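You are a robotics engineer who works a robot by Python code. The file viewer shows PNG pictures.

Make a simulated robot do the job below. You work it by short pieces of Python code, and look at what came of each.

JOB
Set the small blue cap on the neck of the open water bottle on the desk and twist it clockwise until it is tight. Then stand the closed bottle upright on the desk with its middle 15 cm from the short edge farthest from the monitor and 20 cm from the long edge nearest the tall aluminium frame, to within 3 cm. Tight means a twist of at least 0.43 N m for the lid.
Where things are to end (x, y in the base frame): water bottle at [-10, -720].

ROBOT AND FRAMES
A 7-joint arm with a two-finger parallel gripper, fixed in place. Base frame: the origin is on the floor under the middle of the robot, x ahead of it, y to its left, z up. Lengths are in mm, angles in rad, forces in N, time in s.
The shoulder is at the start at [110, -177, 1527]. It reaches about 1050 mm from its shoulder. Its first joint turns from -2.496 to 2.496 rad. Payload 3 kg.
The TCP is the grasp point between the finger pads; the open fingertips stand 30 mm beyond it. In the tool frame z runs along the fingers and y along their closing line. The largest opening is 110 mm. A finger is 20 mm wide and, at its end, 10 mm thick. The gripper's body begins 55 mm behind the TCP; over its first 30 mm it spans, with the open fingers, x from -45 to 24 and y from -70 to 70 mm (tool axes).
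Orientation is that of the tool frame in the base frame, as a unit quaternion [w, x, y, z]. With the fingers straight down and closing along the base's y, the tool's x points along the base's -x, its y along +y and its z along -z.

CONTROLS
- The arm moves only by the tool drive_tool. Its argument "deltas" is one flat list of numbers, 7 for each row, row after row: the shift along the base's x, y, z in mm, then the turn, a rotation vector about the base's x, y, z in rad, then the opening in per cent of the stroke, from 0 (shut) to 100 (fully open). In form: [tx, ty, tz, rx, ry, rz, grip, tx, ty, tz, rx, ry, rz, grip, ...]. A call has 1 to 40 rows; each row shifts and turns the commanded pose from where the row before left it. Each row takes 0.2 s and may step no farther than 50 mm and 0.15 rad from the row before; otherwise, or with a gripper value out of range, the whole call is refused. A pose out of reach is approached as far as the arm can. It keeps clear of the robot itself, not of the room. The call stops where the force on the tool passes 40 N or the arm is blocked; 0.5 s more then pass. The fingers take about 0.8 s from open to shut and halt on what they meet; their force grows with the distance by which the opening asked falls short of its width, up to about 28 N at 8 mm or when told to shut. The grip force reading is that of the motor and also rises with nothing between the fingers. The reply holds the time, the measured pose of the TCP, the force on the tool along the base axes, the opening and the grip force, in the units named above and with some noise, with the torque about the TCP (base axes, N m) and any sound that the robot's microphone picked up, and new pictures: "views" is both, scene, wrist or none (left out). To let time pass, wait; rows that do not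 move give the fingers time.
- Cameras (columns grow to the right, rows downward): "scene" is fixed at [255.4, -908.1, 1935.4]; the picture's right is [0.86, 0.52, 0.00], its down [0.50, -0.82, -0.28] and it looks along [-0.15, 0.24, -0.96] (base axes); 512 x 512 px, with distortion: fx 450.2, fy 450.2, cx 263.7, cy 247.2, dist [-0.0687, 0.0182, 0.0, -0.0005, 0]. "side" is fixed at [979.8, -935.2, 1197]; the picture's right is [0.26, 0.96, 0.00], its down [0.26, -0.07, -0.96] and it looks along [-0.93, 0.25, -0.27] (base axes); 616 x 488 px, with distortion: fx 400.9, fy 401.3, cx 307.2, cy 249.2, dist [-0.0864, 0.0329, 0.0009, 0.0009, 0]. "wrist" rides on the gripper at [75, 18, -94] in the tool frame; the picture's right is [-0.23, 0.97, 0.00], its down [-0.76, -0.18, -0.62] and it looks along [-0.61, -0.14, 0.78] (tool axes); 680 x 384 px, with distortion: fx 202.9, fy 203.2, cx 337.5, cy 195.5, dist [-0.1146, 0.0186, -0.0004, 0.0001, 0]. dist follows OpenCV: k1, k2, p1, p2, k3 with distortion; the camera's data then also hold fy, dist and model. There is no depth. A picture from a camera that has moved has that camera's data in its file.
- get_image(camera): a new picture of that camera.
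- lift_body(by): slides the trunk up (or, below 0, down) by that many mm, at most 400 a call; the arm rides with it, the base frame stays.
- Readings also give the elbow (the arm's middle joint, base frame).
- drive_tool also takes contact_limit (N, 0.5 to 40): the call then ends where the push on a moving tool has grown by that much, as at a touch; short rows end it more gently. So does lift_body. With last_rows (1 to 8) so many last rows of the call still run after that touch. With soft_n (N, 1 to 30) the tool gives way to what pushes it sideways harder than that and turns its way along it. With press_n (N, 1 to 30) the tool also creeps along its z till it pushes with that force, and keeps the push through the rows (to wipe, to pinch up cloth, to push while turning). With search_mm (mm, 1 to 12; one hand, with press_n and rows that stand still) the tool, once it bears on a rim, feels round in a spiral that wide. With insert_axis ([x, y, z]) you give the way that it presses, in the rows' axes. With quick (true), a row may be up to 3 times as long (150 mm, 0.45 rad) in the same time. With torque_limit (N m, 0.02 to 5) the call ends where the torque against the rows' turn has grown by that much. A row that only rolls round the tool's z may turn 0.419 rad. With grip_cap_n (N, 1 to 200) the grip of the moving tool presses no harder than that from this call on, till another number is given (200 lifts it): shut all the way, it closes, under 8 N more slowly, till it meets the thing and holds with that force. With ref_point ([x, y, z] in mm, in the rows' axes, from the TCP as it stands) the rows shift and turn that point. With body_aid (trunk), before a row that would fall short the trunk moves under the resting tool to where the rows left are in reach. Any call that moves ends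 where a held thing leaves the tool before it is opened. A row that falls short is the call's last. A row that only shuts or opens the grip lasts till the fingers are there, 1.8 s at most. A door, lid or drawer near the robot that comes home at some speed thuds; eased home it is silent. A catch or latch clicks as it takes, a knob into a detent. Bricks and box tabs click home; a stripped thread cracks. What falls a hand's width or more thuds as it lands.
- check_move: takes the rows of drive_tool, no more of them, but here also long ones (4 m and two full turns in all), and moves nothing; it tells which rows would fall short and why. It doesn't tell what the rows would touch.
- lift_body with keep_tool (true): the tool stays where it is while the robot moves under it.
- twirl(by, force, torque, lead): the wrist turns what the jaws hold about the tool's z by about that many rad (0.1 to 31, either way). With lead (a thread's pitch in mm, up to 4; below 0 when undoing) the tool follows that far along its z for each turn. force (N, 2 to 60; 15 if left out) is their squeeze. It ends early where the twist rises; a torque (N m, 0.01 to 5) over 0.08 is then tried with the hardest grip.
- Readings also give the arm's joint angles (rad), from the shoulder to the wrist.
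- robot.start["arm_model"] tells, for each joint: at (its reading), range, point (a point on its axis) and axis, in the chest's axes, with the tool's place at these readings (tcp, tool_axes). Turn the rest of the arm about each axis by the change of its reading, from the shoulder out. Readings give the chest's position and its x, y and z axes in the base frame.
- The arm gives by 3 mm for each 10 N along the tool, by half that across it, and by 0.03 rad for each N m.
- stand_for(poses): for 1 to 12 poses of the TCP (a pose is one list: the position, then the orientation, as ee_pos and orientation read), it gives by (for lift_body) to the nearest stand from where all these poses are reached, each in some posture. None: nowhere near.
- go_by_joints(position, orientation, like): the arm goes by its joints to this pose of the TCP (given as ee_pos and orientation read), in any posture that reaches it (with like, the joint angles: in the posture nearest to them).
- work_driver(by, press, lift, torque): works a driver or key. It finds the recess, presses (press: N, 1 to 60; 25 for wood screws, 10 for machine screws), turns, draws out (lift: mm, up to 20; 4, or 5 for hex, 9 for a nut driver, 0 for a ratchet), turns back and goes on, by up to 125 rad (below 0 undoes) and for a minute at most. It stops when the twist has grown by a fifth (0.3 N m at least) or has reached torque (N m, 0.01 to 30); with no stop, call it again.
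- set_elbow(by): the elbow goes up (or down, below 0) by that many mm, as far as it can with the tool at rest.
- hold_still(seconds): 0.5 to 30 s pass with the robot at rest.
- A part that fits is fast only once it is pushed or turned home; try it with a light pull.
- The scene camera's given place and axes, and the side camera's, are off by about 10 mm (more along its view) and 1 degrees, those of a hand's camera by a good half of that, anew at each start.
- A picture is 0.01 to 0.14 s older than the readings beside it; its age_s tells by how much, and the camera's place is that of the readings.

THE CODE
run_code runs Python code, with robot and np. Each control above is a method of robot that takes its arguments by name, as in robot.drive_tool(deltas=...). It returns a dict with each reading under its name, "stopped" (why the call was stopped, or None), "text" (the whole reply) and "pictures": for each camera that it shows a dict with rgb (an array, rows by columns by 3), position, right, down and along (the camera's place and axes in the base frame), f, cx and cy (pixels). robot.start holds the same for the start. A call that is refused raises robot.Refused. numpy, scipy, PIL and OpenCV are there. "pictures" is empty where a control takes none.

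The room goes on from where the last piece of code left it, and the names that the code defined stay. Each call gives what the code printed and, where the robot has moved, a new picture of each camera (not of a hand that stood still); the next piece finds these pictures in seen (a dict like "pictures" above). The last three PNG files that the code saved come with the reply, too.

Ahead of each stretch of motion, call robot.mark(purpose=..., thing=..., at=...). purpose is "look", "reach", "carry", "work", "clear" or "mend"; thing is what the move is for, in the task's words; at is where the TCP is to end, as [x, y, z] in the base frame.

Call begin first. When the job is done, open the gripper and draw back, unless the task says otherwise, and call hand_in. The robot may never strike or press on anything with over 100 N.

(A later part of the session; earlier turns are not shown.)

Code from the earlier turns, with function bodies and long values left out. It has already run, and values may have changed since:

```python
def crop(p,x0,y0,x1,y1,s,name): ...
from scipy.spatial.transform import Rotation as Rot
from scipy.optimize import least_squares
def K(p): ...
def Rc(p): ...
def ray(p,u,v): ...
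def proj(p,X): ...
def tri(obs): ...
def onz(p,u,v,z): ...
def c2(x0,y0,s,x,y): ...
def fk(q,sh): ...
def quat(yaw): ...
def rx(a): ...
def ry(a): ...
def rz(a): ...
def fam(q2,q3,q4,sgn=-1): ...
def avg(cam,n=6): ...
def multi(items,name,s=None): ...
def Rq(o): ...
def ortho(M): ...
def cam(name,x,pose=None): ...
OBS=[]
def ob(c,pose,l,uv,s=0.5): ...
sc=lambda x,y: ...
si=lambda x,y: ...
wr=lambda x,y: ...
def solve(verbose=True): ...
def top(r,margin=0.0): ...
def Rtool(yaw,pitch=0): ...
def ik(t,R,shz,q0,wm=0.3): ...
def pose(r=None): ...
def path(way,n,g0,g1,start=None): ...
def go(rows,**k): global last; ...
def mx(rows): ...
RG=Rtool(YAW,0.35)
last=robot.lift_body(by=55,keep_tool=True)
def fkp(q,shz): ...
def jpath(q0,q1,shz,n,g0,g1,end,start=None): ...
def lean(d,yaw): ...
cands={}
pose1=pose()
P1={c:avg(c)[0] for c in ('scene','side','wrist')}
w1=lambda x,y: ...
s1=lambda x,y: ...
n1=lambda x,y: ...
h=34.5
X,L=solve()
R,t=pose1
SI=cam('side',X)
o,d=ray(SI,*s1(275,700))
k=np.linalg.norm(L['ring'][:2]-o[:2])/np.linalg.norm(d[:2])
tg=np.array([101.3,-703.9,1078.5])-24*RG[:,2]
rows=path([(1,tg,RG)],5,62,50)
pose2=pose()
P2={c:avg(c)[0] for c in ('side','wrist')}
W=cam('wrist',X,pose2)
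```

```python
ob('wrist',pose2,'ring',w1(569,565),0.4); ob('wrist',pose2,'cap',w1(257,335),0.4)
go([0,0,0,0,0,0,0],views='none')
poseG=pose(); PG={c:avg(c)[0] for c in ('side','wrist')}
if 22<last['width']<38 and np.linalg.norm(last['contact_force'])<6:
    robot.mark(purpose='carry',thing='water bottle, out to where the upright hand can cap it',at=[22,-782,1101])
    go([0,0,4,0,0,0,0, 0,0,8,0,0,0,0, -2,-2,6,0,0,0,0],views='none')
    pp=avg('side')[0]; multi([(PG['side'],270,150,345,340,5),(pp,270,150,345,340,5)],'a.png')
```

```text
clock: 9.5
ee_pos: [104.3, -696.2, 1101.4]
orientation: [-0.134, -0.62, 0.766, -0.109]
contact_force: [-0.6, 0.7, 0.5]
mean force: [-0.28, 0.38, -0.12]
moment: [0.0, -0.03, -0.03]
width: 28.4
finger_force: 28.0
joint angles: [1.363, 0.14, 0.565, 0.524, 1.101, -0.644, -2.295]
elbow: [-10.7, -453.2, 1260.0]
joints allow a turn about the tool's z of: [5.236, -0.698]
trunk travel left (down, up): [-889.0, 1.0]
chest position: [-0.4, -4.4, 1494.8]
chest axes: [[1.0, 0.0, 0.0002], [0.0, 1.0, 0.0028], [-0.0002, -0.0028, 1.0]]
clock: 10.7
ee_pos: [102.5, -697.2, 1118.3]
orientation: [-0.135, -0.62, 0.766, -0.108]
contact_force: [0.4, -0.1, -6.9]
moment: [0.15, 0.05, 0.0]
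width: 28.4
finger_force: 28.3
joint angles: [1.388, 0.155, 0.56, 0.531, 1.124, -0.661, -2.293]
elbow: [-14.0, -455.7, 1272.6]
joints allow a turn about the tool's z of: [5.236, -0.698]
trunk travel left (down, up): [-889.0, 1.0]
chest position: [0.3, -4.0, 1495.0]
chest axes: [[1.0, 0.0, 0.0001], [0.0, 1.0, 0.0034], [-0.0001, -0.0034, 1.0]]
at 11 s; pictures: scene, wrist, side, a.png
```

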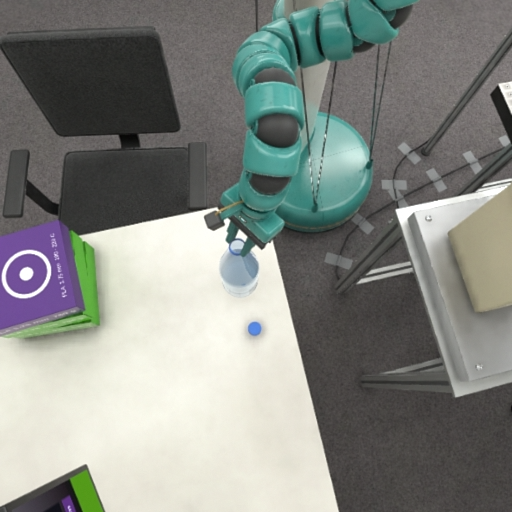

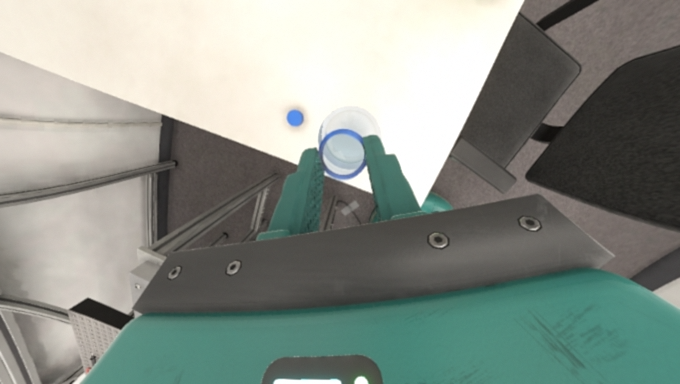

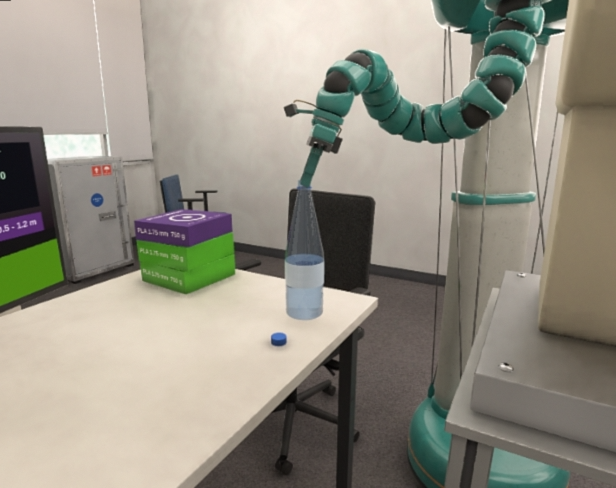

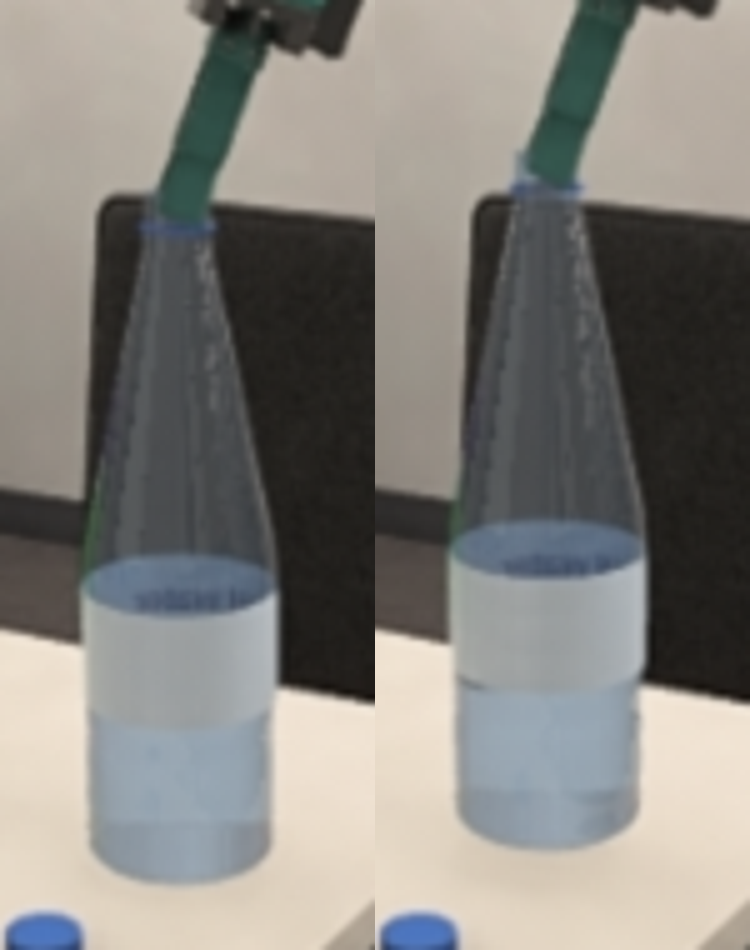

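```python
Rn,tn=pose()
rows=path([(0.6,[55,-751,1118],Rn),(1,[23,-787,1108],Rn)],11,0,0)
c=robot.check_move(deltas=rows+[0,0,-10,0,0,0,0])['text']; print(mx(rows),c)
if c.startswith('every'):
    go(rows,views='none')
    dz=1100.0-last['ee_pos'][2]
    go([0,0,dz/4,0,0,0,0]*4+[0]*14,contact_limit=8,views='none')
    pp=avg('side')[0]; crop(pp,225,150,320,340,5,'a.png')
```

```text
(np.float64(15.0), np.float64(0.0)) every row is in reach
clock: 14.2
ee_pos: [24.1, -787.3, 1108.9]
orientation: [-0.136, -0.62, 0.765, -0.11]
contact_force: [0.6, -1.0, -6.3]
moment: [-0.03, 0.04, -0.01]
width: 28.4
finger_force: 28.1
joint angles: [1.272, 0.206, 0.51, 0.38, 0.834, -0.614, -2.751]
elbow: [-0.3, -497.9, 1262.4]
joints allow a turn about the tool's z of: [5.934, -0.175]
trunk travel left (down, up): [-889.0, 1.0]
chest position: [-0.3, -5.8, 1497.0]
chest axes: [[1.0, -0.0001, 0.0002], [0.0001, 1.0, 0.0037], [-0.0002, -0.0037, 1.0]]
clock: 15.5
ee_pos: [23.2, -787.1, 1101.2]
orientation: [-0.136, -0.62, 0.765, -0.11]
contact_force: [-0.2, 0.8, -2.6]
mean force: [-0.14, 0.31, -3.19]
moment: [0.12, 0.02, 0.01]
width: 28.4
finger_force: 27.7
joint angles: [1.267, 0.202, 0.51, 0.377, 0.827, -0.606, -2.754]
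elbow: [-4.4, -499.0, 1259.7]
joints allow a turn about the tool's z of: [6.283, -0.175]
trunk travel left (down, up): [-889.0, 1.0]
chest position: [-1.4, -5.0, 1496.4]
chest axes: [[1.0, 0.0, 0.0002], [0.0, 1.0, 0.0034], [-0.0002, -0.0034, 1.0]]
at 16 s; pictures: scene, wrist, side, a.png
```

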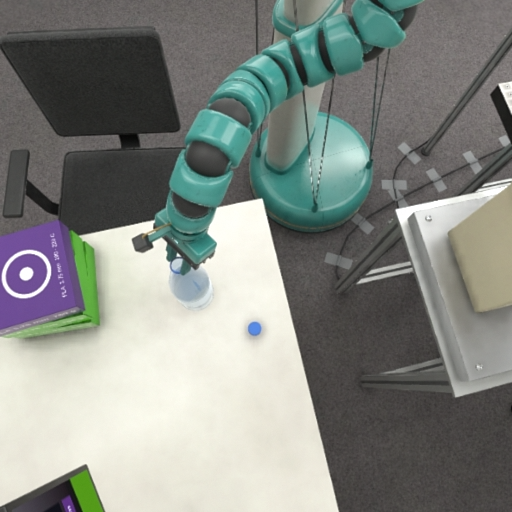

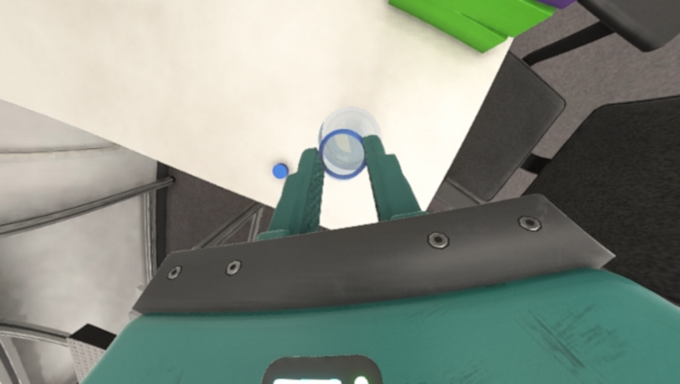

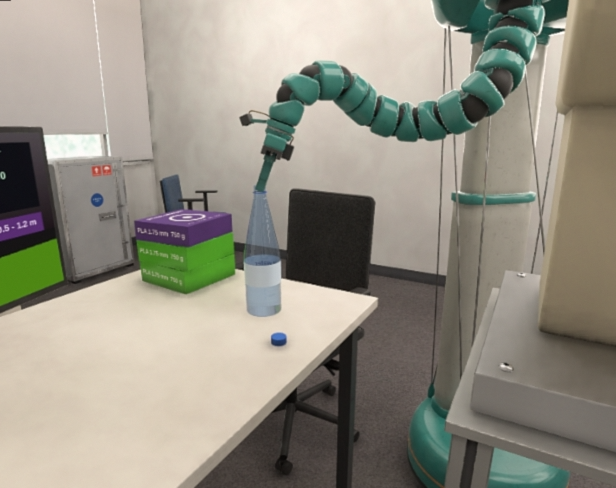

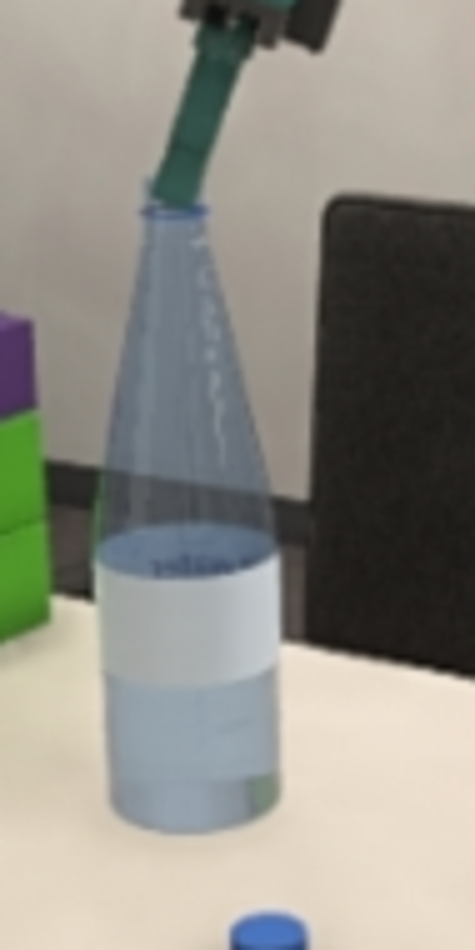

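```python
robot.mark(purpose='clear',thing='water bottle',at=[23,-787,1100])
go([0,0,-0.8,0,0,0,0, 0,0,0,0,0,0,52],views='none')
pose3=pose(); P3={c:avg(c)[0] for c in ('scene','side','wrist')}
crop(P3['wrist'],250,60,430,220,6,'a.png')
crop(P3['wrist'],380,0,560,100,6,'b.png')
multi([(P3['scene'],160,245,200,285,14),(P3['side'],240,170,280,210,14)],'c.png')
```

```text
clock: 17.0
ee_pos: [21.2, -788.3, 1098.9]
orientation: [-0.136, -0.62, 0.765, -0.11]
contact_force: [0.5, 0.4, -0.6]
moment: [-0.01, 0.01, -0.02]
width: 57.5
finger_force: 0.0
joint angles: [1.262, 0.202, 0.508, 0.375, 0.824, -0.604, -2.756]
elbow: [-0.8, -499.7, 1257.9]
joints allow a turn about the tool's z of: [6.283, -0.175]
trunk travel left (down, up): [-889.0, 1.0]
chest position: [-1.3, -4.6, 1496.4]
chest axes: [[1.0, 0.0, 0.0002], [0.0, 1.0, 0.0031], [-0.0002, -0.0031, 1.0]]
at 17 s; pictures: scene, wrist, side, a.png, b.png, c.png
```

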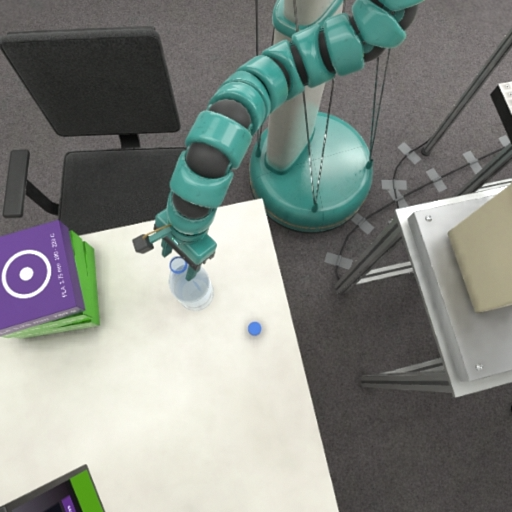

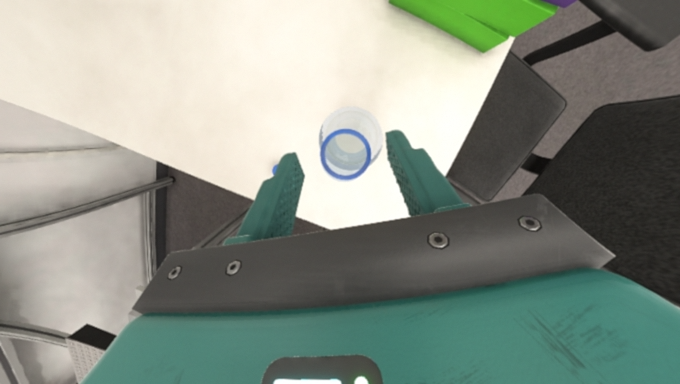

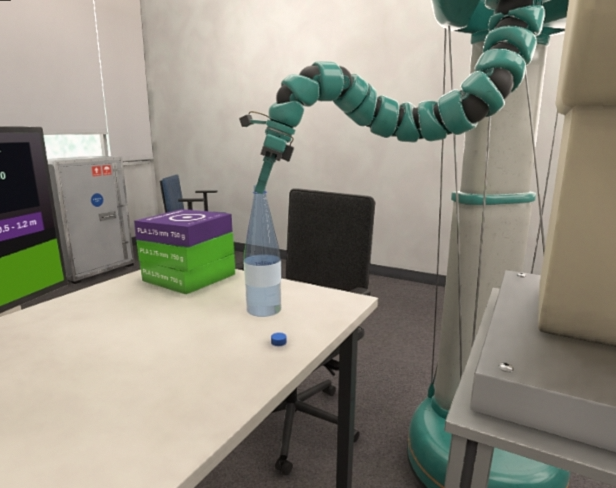

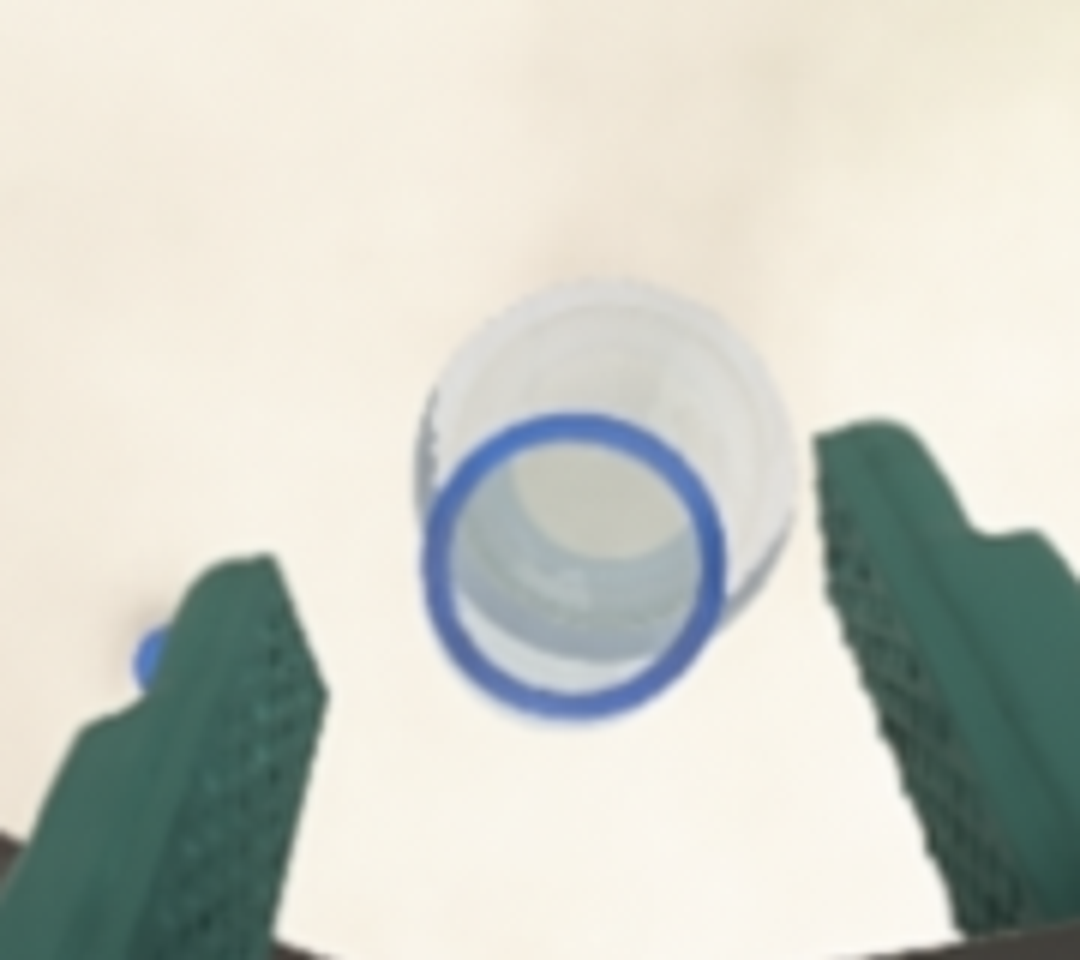

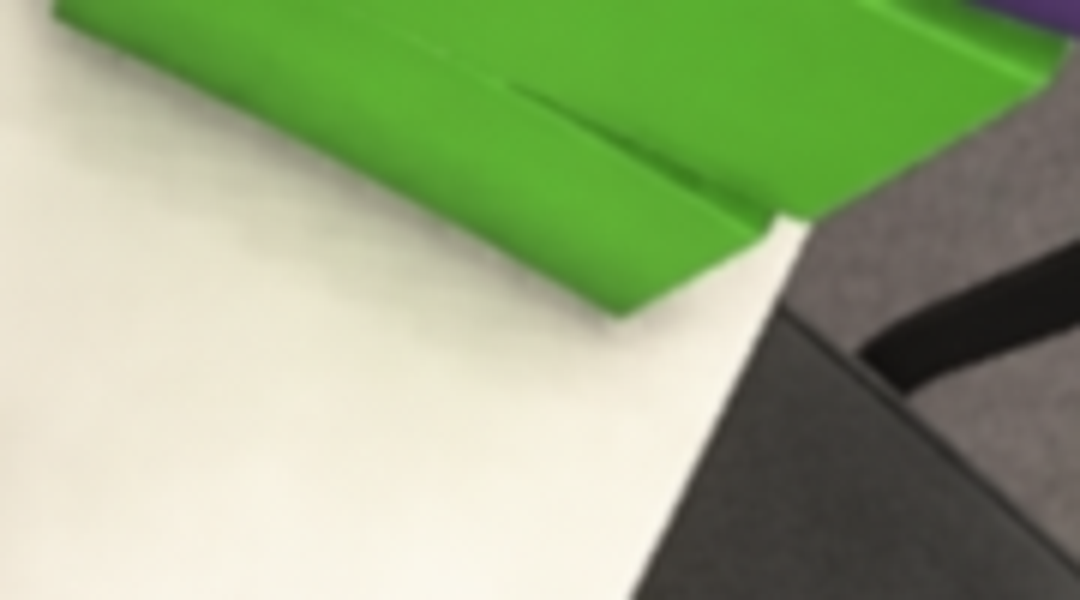

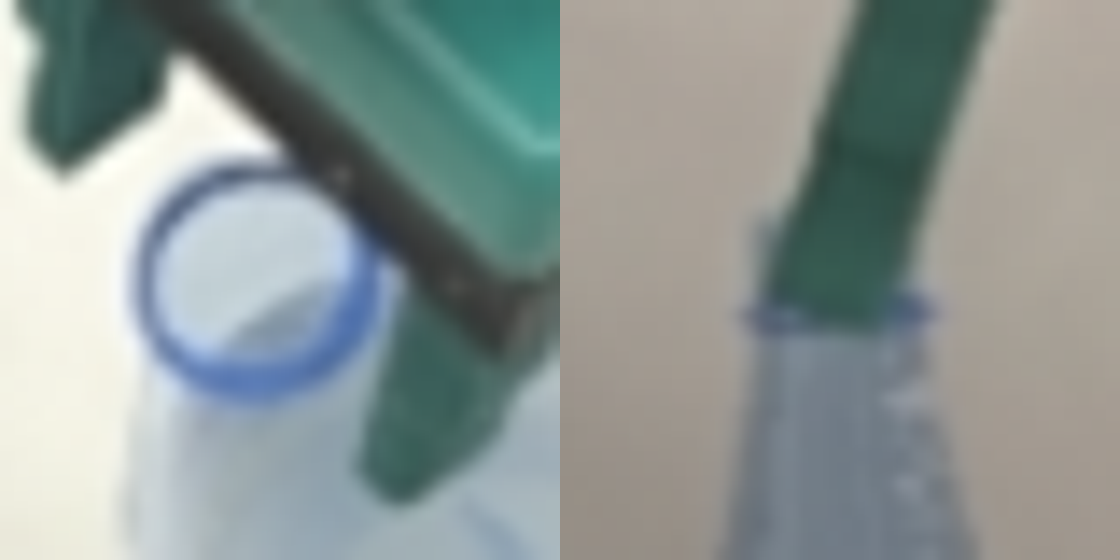

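```python
ob('wrist',pose3,'ring2',w1(574,567),0.4); ob('scene',pose3,'ring2',c2(160,245,14,256,280),0.3); ob('side',pose3,'ring2',c2(240,170,14,840-560,314),0.3)
ob('wrist',pose3,'gA',c2(380,0,6,620,322)); ob('wrist',pose3,'gB',c2(380,0,6,50,18))
X,L=solve()
for yw in (78,70,60):
    for t,shz in (([197,-791,1060],1583),([197,-791,790],1383),([20,-795,1130],1583),([20,-795,1100],1583)):
        q,e=ik(np.array(t),Rtool(np.radians(yw)),shz,[1.0,.3,.5,.2,.6,-.6,-2.5]); print(yw,t,q.round(2),round(e,1),fk(q,[110.3,-176.8,shz])[0][:,0].max().round())
```

```text
cams [[-0.131 -2.826  2.696 -0.004  0.026 -0.022]
 [-1.956 -1.234 -3.856 -0.004 -0.003  0.005]
 [-1.107  9.531 14.54   0.001 -0.009  0.005]]
cap [ 197.7 -794.5  772. ] [1.  1.  1.8]
corner [  22.3 -472.3  756.5] [1.6 1.4 1.8]
dot [-285.  -981.7  957. ] [1.2 1.2 1.2]
gA [-285.1 -844.   757.1] [1.3 1.2 1.9]
gB [ -146.4 -1000.7   756.7] [1.3 1.5 1.9]
pA [-304.2 -843.3  957.2] [1.  1.  1.3]
pB [-146.2 -978.6  956.8] [1.2 1.2 1.2]
pC [ -280.3 -1138.3   956.7] [1.7 1.9 1.3]
pD [ -439.5 -1000.7   957.5] [1.5 1.7 1.4]
ring [ 101.3 -704.8 1064.9] [0.4 0.4 1. ]
ring2 [  17.6 -797.4 1065.3] [0.4 0.4 0.9]
  res side dot [0.6 0.1]
  res scene pA [0.7 0.4]
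  res side pD [-1.  -0.3]
  res wrist corner [0.1 1. ]
  res scene (0, 60, 30) [-1.8 -0.6]
  res scene (0, -60, 30) [-0.6 -0.8]
  res wrist (10, -55, 30) [ 1.6 -0.5]
  res wrist (-10, -55, 30) [2.1 0.1]
  res wrist (10, 55, 30) [-1.7 -1. ]
  res wrist (-10, 55, 30) [-1.   1.9]
  res wrist ring [ 0.1 -1. ]
  res wrist cap [ 0.  -0.7]
  res wrist (10, -34.5, 30) [-0.2 -1.3]
  res wrist (-10, -34.5, 30) [1.4 1.5]
  res wrist (10, 34.5, 30) [-1.2 -1.3]
  res wrist (-10, 34.5, 30) [-0.7  0.4]
  res scene (10, -39.5, 30) [-0.1 -0.6]
  res wrist ring [0.  0.8]
  res wrist cap [0.1 0.8]
78 [197, -791, 1060] [ 0.63  0.41  0.53  0.06  0.29 -0.55 -3.  ] 0.0 243.0
78 [197, -791, 790] [ 0.75  0.42  0.44  0.01  0.25 -0.47 -3.  ] 0.0 232.0
78 [20, -795, 1130] [ 1.08  0.32  0.51  0.24  0.6  -0.68 -3.  ] 23.1 163.0
78 [20, -795, 1100] [ 1.2   0.32  0.42  0.25  0.51 -0.68 -3.  ] 14.6 150.0
70 [197, -791, 1060] [ 0.65  0.51  0.52 -0.04  0.05 -0.46 -2.92] 0.0 257.0
70 [197, -791, 790] [ 0.78  0.46  0.42 -0.04  0.15 -0.42 -2.88] 0.0 235.0
70 [20, -795, 1130] [ 1.09  0.37  0.48  0.2   0.42 -0.68 -3.  ] 0.0 169.0
70 [20, -795, 1100] [ 1.09  0.36  0.47  0.19  0.43 -0.65 -3.  ] 0.0 167.0
60 [197, -791, 1060] [ 0.65  0.51  0.52 -0.04  0.05 -0.46 -2.75] 0.0 257.0
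60 [197, -791, 790] [ 0.78  0.46  0.42 -0.04  0.15 -0.42 -2.71] 0.0 235.0
60 [20, -795, 1130] [ 0.89  0.45  0.56  0.08  0.19 -0.59 -3.  ] 0.0 209.0
60 [20, -795, 1100] [ 0.9   0.45  0.55  0.06  0.2  -0.56 -3.  ] 0.0 206.0
at 17 s; pictures: none, as the robot has not moved
```

```python
YC=np.radians(55); RC=Rtool(YC)
Rn,tn=pose()
rows=path([(0.2,[25,-784,1128],lean([-.07,-.31,-.95],np.radians(76))),(0.55,[105,-788,1126],lean([-.04,-.17,-.98],np.radians(66))),(1,[197.5,-794,1060],RC)],13,52,56)
print(np.cumsum(np.reshape(rows,(-1,7))[:,:3],0).round()+tn)
c=robot.check_move(deltas=rows+[0,0,-60,0,0,0,56])['text']; print(mx(rows),c)
if c.startswith('every'):
    robot.mark(purpose='reach',thing='small blue cap',at=[197.5,-794,790])
    go(rows,views='none')
    if last['stopped'] is None and np.linalg.norm(np.array(last['ee_pos'])-[197.5,-794,1060])<8:
        q=np.array(last['joint angles']); print(fk(q,[110.3,-176.8,1583-220])[0].round())
        last=robot.lift_body(by=-220); print(last['text'])
        pose4=pose(); P4={c:avg(c)[0] for c in ('scene','side','wrist')}
        crop(P4['wrist'],250,60,430,220,6,'a.png'); crop(P4['side'],235,255,325,360,9,'b.png')
```

```text
[[  21.2 -787.3 1104.9]
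 [  22.2 -785.3 1115.9]
 [  24.2 -784.3 1125.9]
 [  29.2 -784.3 1127.9]
 [  48.2 -785.3 1127.9]
 [  78.2 -786.3 1126.9]
 [ 105.2 -788.3 1125.9]
 [ 128.2 -789.3 1119.9]
 [ 148.2 -790.3 1108.9]
 [ 166.2 -791.3 1093.9]
 [ 180.2 -792.3 1078.9]
 [ 191.2 -793.3 1066.9]
 [ 197.2 -794.3 1059.9]]
(np.float64(29.5), np.float64(0.077)) every row is in reach
clock: 20.6
ee_pos: [198.8, -793.3, 1059.0]
orientation: [0.001, -0.462, 0.887, 0.0]
contact_force: [0.5, 0.3, -0.3]
moment: [-0.03, 0.0, 0.0]
width: 60.4
finger_force: 0.1
joint angles: [0.745, 0.353, 0.48, 0.145, 0.428, -0.604, -2.491]
elbow: [187.0, -570.3, 1304.2]
joints allow a turn about the tool's z of: [5.585, -0.524]
trunk travel left (down, up): [-889.0, 1.0]
chest position: [0.6, -6.4, 1498.4]
chest axes: [[1.0, 0.0, -0.0006], [0.0, 1.0, 0.0034], [0.0006, -0.0034, 1.0]]
[[ 110. -177. 1363.]
 [ 110. -177. 1278.]
 [ 127. -192. 1217.]
 [ 158. -221. 1168.]
 [ 199. -259. 1136.]
 [ 216. -315. 1107.]
 [ 204. -376. 1089.]
 [ 195. -440. 1079.]
 [ 190. -505. 1078.]
 [ 189. -569. 1085.]
 [ 192. -632. 1101.]
 [ 194. -691. 1116.]
 [ 197. -751. 1093.]
 [ 198. -788. 1040.]
 [ 198. -789.  980.]
 [ 199. -789.  845.]]
clock: 23.7
ee_pos: [198.8, -792.9, 840.7]
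orientation: [0.001, -0.462, 0.887, 0.0]
contact_force: [0.4, -0.7, -0.7]
moment: [-0.01, 0.04, -0.03]
width: 60.4
finger_force: 0.1
joint angles: [0.745, 0.354, 0.478, 0.145, 0.426, -0.604, -2.491]
elbow: [187.2, -573.0, 1086.2]
trunk travel left (down, up): [-669.0, 221.0]
chest position: [0.5, -4.3, 1277.2]
chest axes: [[1.0, 0.0, -0.0006], [0.0, 1.0, 0.0033], [0.0006, -0.0033, 1.0]]
at 24 s; pictures: scene, wrist, side, a.png, b.png
```

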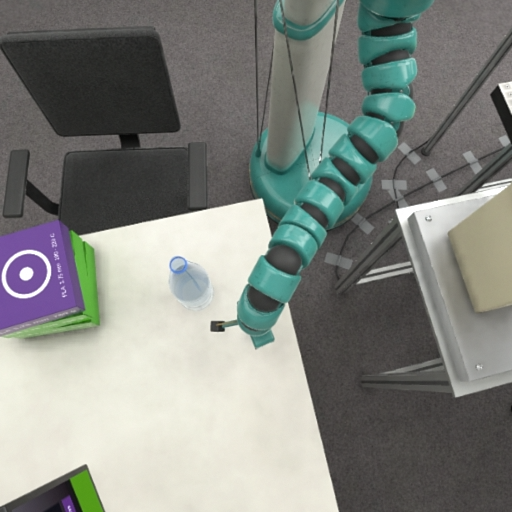

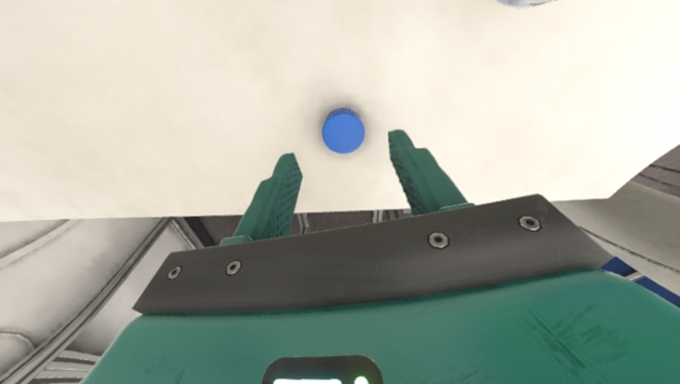

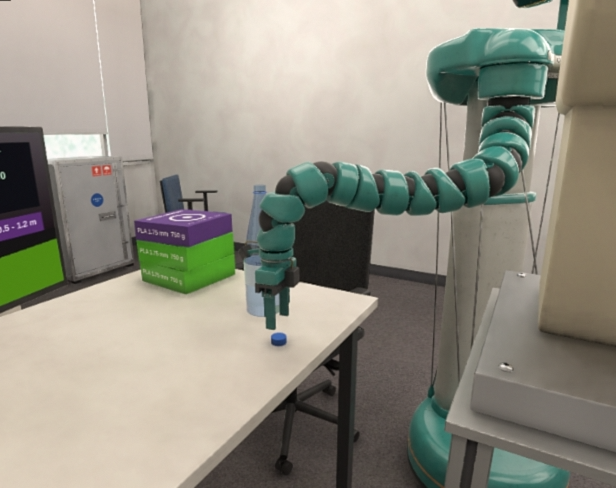

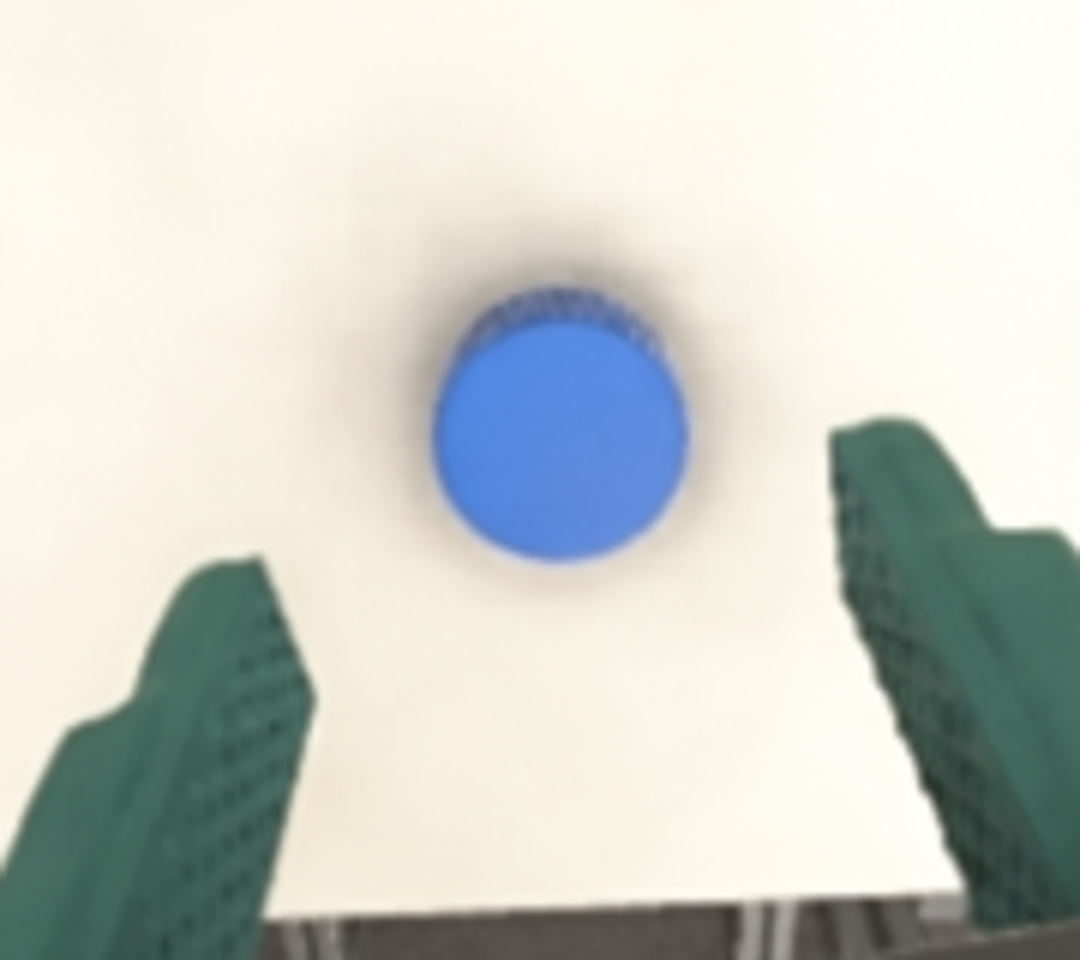

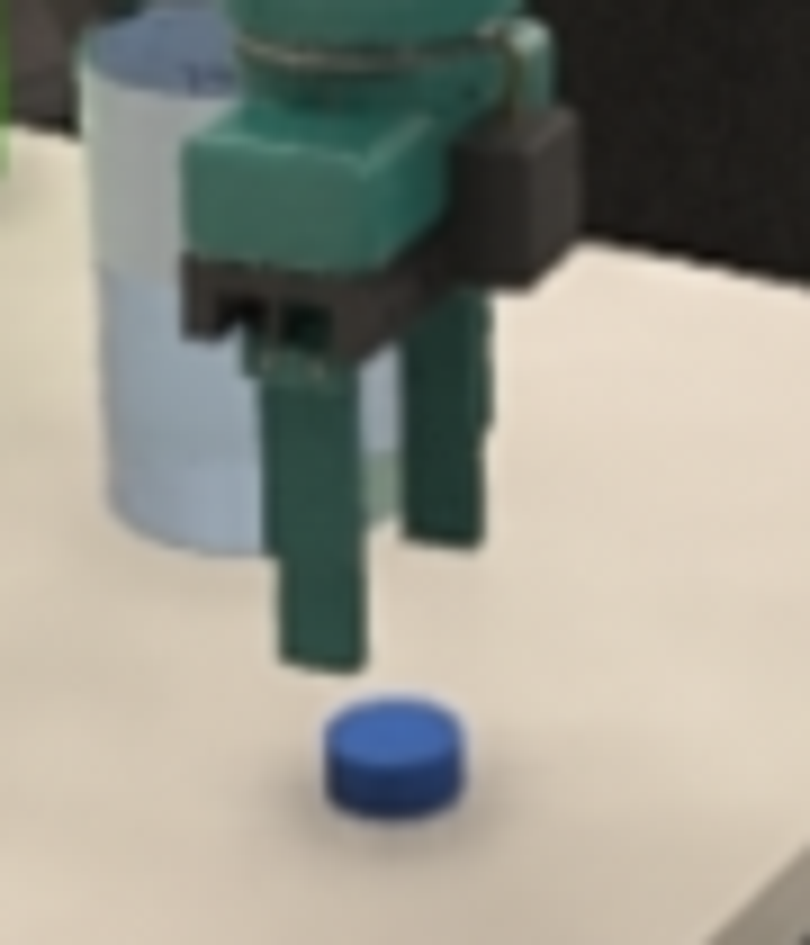

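```python
s4=lambda x,y:c2(235,255,9,x,y)
ob('wrist',pose4,'cap',w1(561,442),0.3)
ob('side',pose4,(0,-38.5,30),s4(321,667),0.4); ob('side',pose4,(0,31.5,30),s4(443,544),0.4)
for pz,h,uvs in [(pose4,30.2,[(262,553),(318,697),(828,430),(841,592)]),(pose3,28.75,[(275,551),(330,692),(812,434),(827,596)]),(pose2,26.95,[(288,548),(345,686),(797,438),(812,598)])]:
    for tp,uv in zip([(10,-h,30),(-10,-h,30),(10,h,30),(-10,h,30)],uvs): ob('wrist',pz,tp,w1(*uv),1.2)
th=np.linspace(0,2*np.pi,72,endpoint=False); CIRC=np.c_[np.cos(th),np.sin(th),0*th]
def solve2():
    names=sorted({o[2] for o in OBS if isinstance(o[2],str)}); pz=[]
    for o in OBS:
        if not any(o[1] is p for p in pz): pz.append(o[1])
    nl=18+3*len(names); x0=np.zeros(nl+6*len(pz)+3); x0[:18]=X[:18]
    for i,n in enumerate(names): x0[18+3*i:21+3*i]=L[n] if n in L else tri([(cam(o[0],x0,o[1]),*o[3]) for o in OBS if isinstance(o[2],str) and o[2]==n])[0]
    sig=np.array([7,7,14,.012,.012,.012]*2+[4,4,8,.008,.008,.008]); sp=np.r_[np.tile([.7,.7,.7,.002,.002,.002],len(pz)),1,1,1]
    def res(x):
        L={n:x[18+3*i:21+3*i] for i,n in enumerate(names)}; r=[]
        pp=[(Rot.from_rotvec(x[nl+6*i+3:nl+6*i+6]).as_matrix()@p[0],p[1]+x[nl+6*i:nl+6*i+3]) for i,p in enumerate(pz)]
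        cs={}
        for c,ps,l,uv,s in OBS:
            i=[ps is p for p in pz].index(True); ps=pp[i]; key=(c,i if c=='wrist' else 0)
            if key not in cs: cs[key]=cam(c,x,ps)
            if isinstance(l,str) and l[:3] in('cap','rin'):
                u=proj(cs[key],L[l]+17*CIRC); u=(u.max(0)+u.min(0))/2
            elif isinstance(l,str): u=proj(cs[key],L[l])[0]
            else: u=proj(cs[key],ps[1]+ps[0]@(np.array(l,float)+np.sign(l)*x[-3:]))[0]
            r+=list((u-uv)/s)
        r+=list(x[:18]/sig)+list(x[nl:]/sp)
        r+=[(L[a][2]-L['corner'][2])/1. for a in('gA','gB')]+[(L[a][2]-L['dot'][2])/1. for a in('pA','pB','pC','pD')]+[(L['cap'][2]-L['corner'][2]-14.5)/1.5,(L['ring'][2]-L['ring2'][2])/.2]
        return np.array(r)
    s=least_squares(res,x0,x_scale=np.r_[sig,np.ones(3*len(names))*5,sp],max_nfev=8); sd=np.sqrt(np.diag(np.linalg.inv(s.jac.T@s.jac)))
    Ln={n:s.x[18+3*i:21+3*i] for i,n in enumerate(names)}
    print('cams',s.x[:18].reshape(3,6).round(3),'finger',s.x[-3:].round(2)); print(s.x[nl:-3].reshape(-1,6).round(3))
    for i,n in enumerate(names):
        if n[:3] in('cap','rin','cor'): print(n,Ln[n].round(1),sd[18+3*i:21+3*i].round(1))
    for k,o in enumerate(OBS):
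        e=s.fun[2*k:2*k+2]*o[4]
        if np.abs(e).max()>0.8: print('  res',o[0],o[2],e.round(1))
    return s.x,Ln
X,L=solve2()
W=cam('wrist',X,pose4); a=onz(W,*w1(433,437),L['cap'][2]); b=onz(W,*w1(689,437),L['cap'][2]); print('dia',np.linalg.norm(a-b))
for hh in (12,14,16): print(hh,(proj(W,L['cap']+np.linalg.norm(a-b)/2*CIRC-[0,0,hh])[:,1].min()+.5-60)*6,(proj(cam('side',X),L['cap']+np.linalg.norm(a-b)/2*CIRC-[0,0,hh])[:,1].max()+.5-255)*9)
multi([(P4['scene'],160,245,200,285,14),(P4['side'],240,170,280,210,14)],'c.png')
```

```text
cams [[-0.403 -0.857  3.109 -0.001  0.027 -0.024]
 [-0.646 -1.02   0.115 -0.002 -0.004  0.003]
 [-1.363  9.228 13.302 -0.003 -0.006  0.002]] finger [-0.44  0.92 -0.06]
[[ 0.015 -0.067  0.083  0.001  0.    -0.001]
 [-0.292 -0.576  0.008 -0.001  0.    -0.   ]
 [ 0.197  0.605  0.009  0.001 -0.001  0.001]
 [ 0.32   0.326  0.018 -0.    -0.     0.   ]
 [-0.226 -0.289 -0.122 -0.     0.    -0.   ]]
cap [ 197.8 -792.3  774.6] [0.7 0.7 1.4]
corner [  22.1 -472.1  759.5] [1.7 1.5 1.6]
ring [ 101.4 -704.3 1066.2] [0.5 0.5 1.2]
ring2 [  18.1 -796.8 1066.2] [0.6 0.6 1.2]
  res side pD [-1.  -0.3]
  res wrist corner [-0.1  0.9]
  res scene (0, 60, 30) [-1.3 -1.1]
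  res scene (0, -60, 30) [-1.  -0.6]
  res wrist (10, -55, 30) [1.1 0. ]
  res wrist (-10, -55, 30) [ 0.9 -0.6]
  res wrist (10, 55, 30) [-1.  0.]
  res wrist (-10, 55, 30) [-0.4  1.4]
  res wrist (10, -34.5, 30) [-0.9 -0.6]
  res wrist (-10, -34.5, 30) [0.1 0.9]
  res wrist (-10, -26.95, 30) [-0.   0.9]
dia 34.49188492248416
12 290.6435861188687 808.5985066432452
14 286.6469831564283 815.9802941793961
16 282.7300002976974 823.3510227695695
at 24 s; pictures: c.png
```

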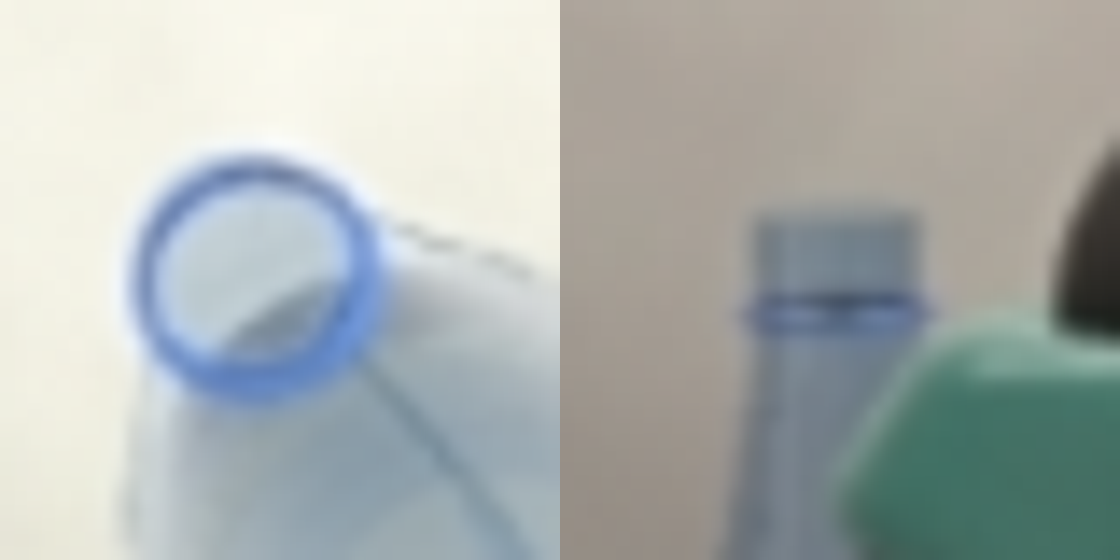

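```python
rows=path([(1,[197.8,-792.3,792.3],RC)],6,55,42); go(rows,views='none')
pose5=pose(); P5={c:avg(c)[0] for c in ('side','wrist')}
crop(P5['wrist'],280,110,410,220,8,'a.png'); crop(P5['side'],250,305,310,360,14,'b.png')
W=cam('wrist',X,pose5); u=proj(W,L['cap']+17.25*CIRC); print((u.min(0)+.5-[280,110])*8,(u.max(0)+.5-[280,110])*8)
```

```text
clock: 25.4
ee_pos: [197.5, -793.7, 790.8]
orientation: [0.0, -0.462, 0.887, 0.001]
contact_force: [-0.2, 0.2, 0.1]
moment: [-0.01, 0.0, -0.03]
width: 47.5
finger_force: 0.1
joint angles: [0.803, 0.353, 0.424, 0.115, 0.38, -0.555, -2.505]
elbow: [192.7, -576.5, 1061.1]
joints allow a turn about the tool's z of: [5.585, -0.524]
trunk travel left (down, up): [-669.0, 221.0]
chest position: [0.5, -4.4, 1277.3]
chest axes: [[1.0, 0.0, -0.0006], [0.0, 1.0, 0.0033], [0.0006, -0.0033, 1.0]]
[289.26417883 249.96931306] [736.9380536  638.79093818]
at 25 s; pictures: scene, wrist, side, a.png, b.png
```

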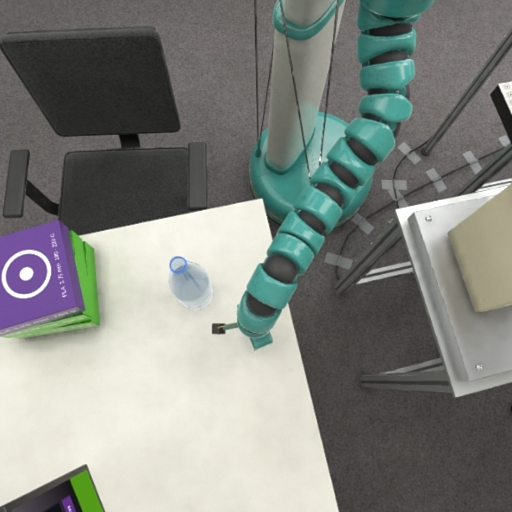

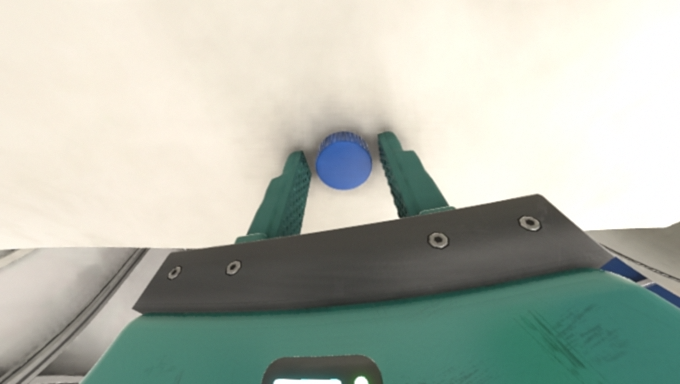

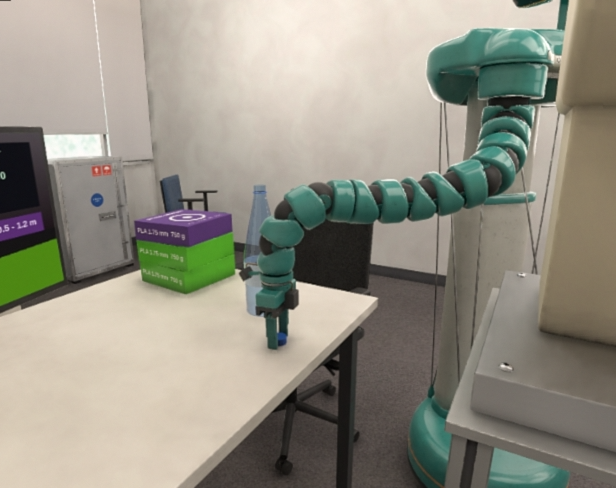

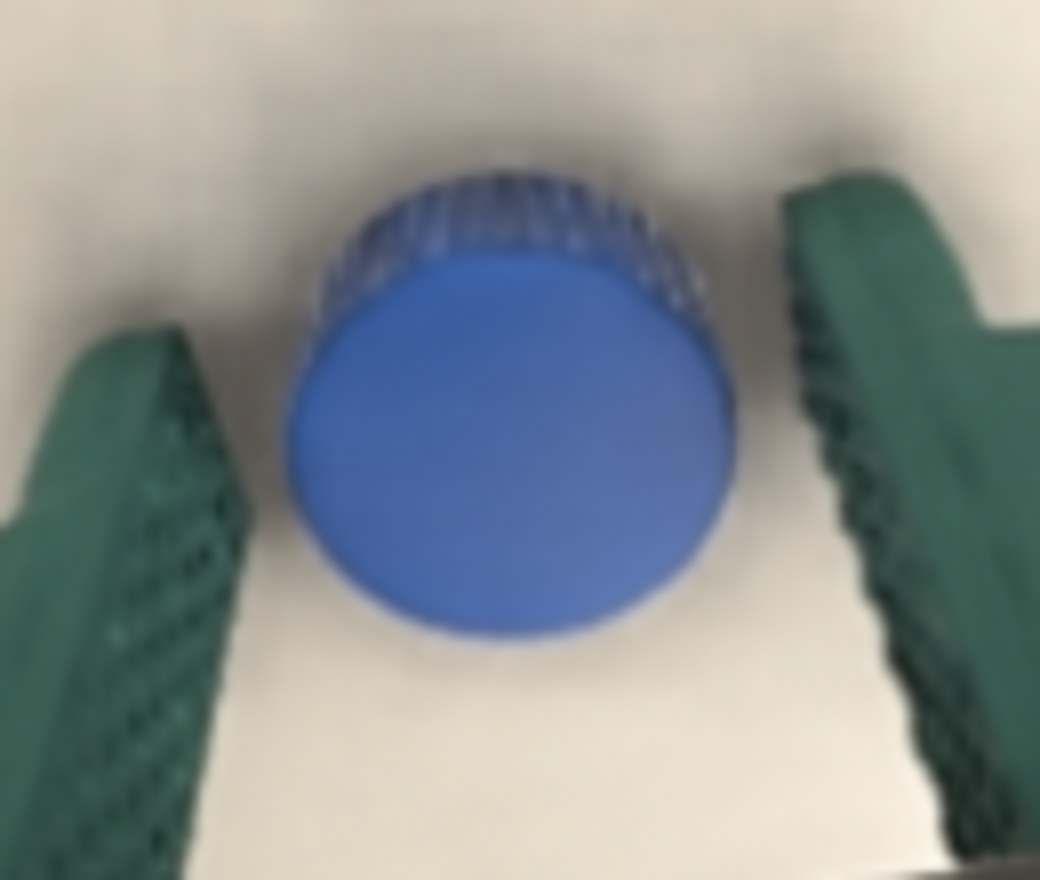

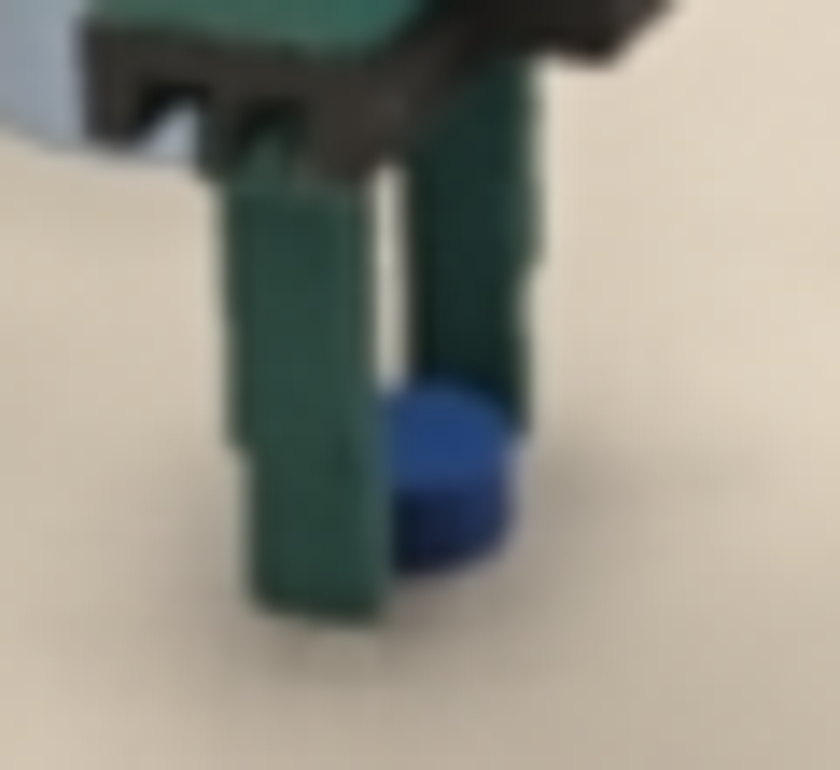

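```python
ob('wrist',pose5,'cap',c2(280,110,8,512,445),0.3)
go([0.3,1.3,1.0,0,0,0,36, 0,0,0,0,0,0,0],views='none')
pose6=pose(); P6={c:avg(c)[0] for c in ('side','wrist')}
crop(P6['wrist'],280,110,410,220,8,'a.png')
W=cam('wrist',X,pose6); u=proj(W,np.r_[pose6[1][:2],L['cap'][2]]+17.25*CIRC); print((u.min(0)+.5-[280,110])*8,(u.max(0)+.5-[280,110])*8)
```

```text
clock: 26.6
ee_pos: [196.4, -791.2, 792.6]
orientation: [0.0, -0.462, 0.887, -0.002]
contact_force: [0.4, 0.2, 2.0]
moment: [-0.01, 0.03, -0.02]
width: 33.2
finger_force: 27.8
joint angles: [0.784, 0.344, 0.438, 0.122, 0.41, -0.56, -2.498]
elbow: [188.2, -570.0, 1058.9]
joints allow a turn about the tool's z of: [5.585, -0.524]
trunk travel left (down, up): [-669.0, 221.0]
chest position: [0.5, -4.1, 1277.3]
chest axes: [[1.0, 0.0, -0.0005], [0.0, 1.0, 0.0032], [0.0005, -0.0032, 1.0]]
[280.73527322 223.99693082] [725.85852634 614.7395409 ]
at 27 s; pictures: scene, wrist, side, a.png
```

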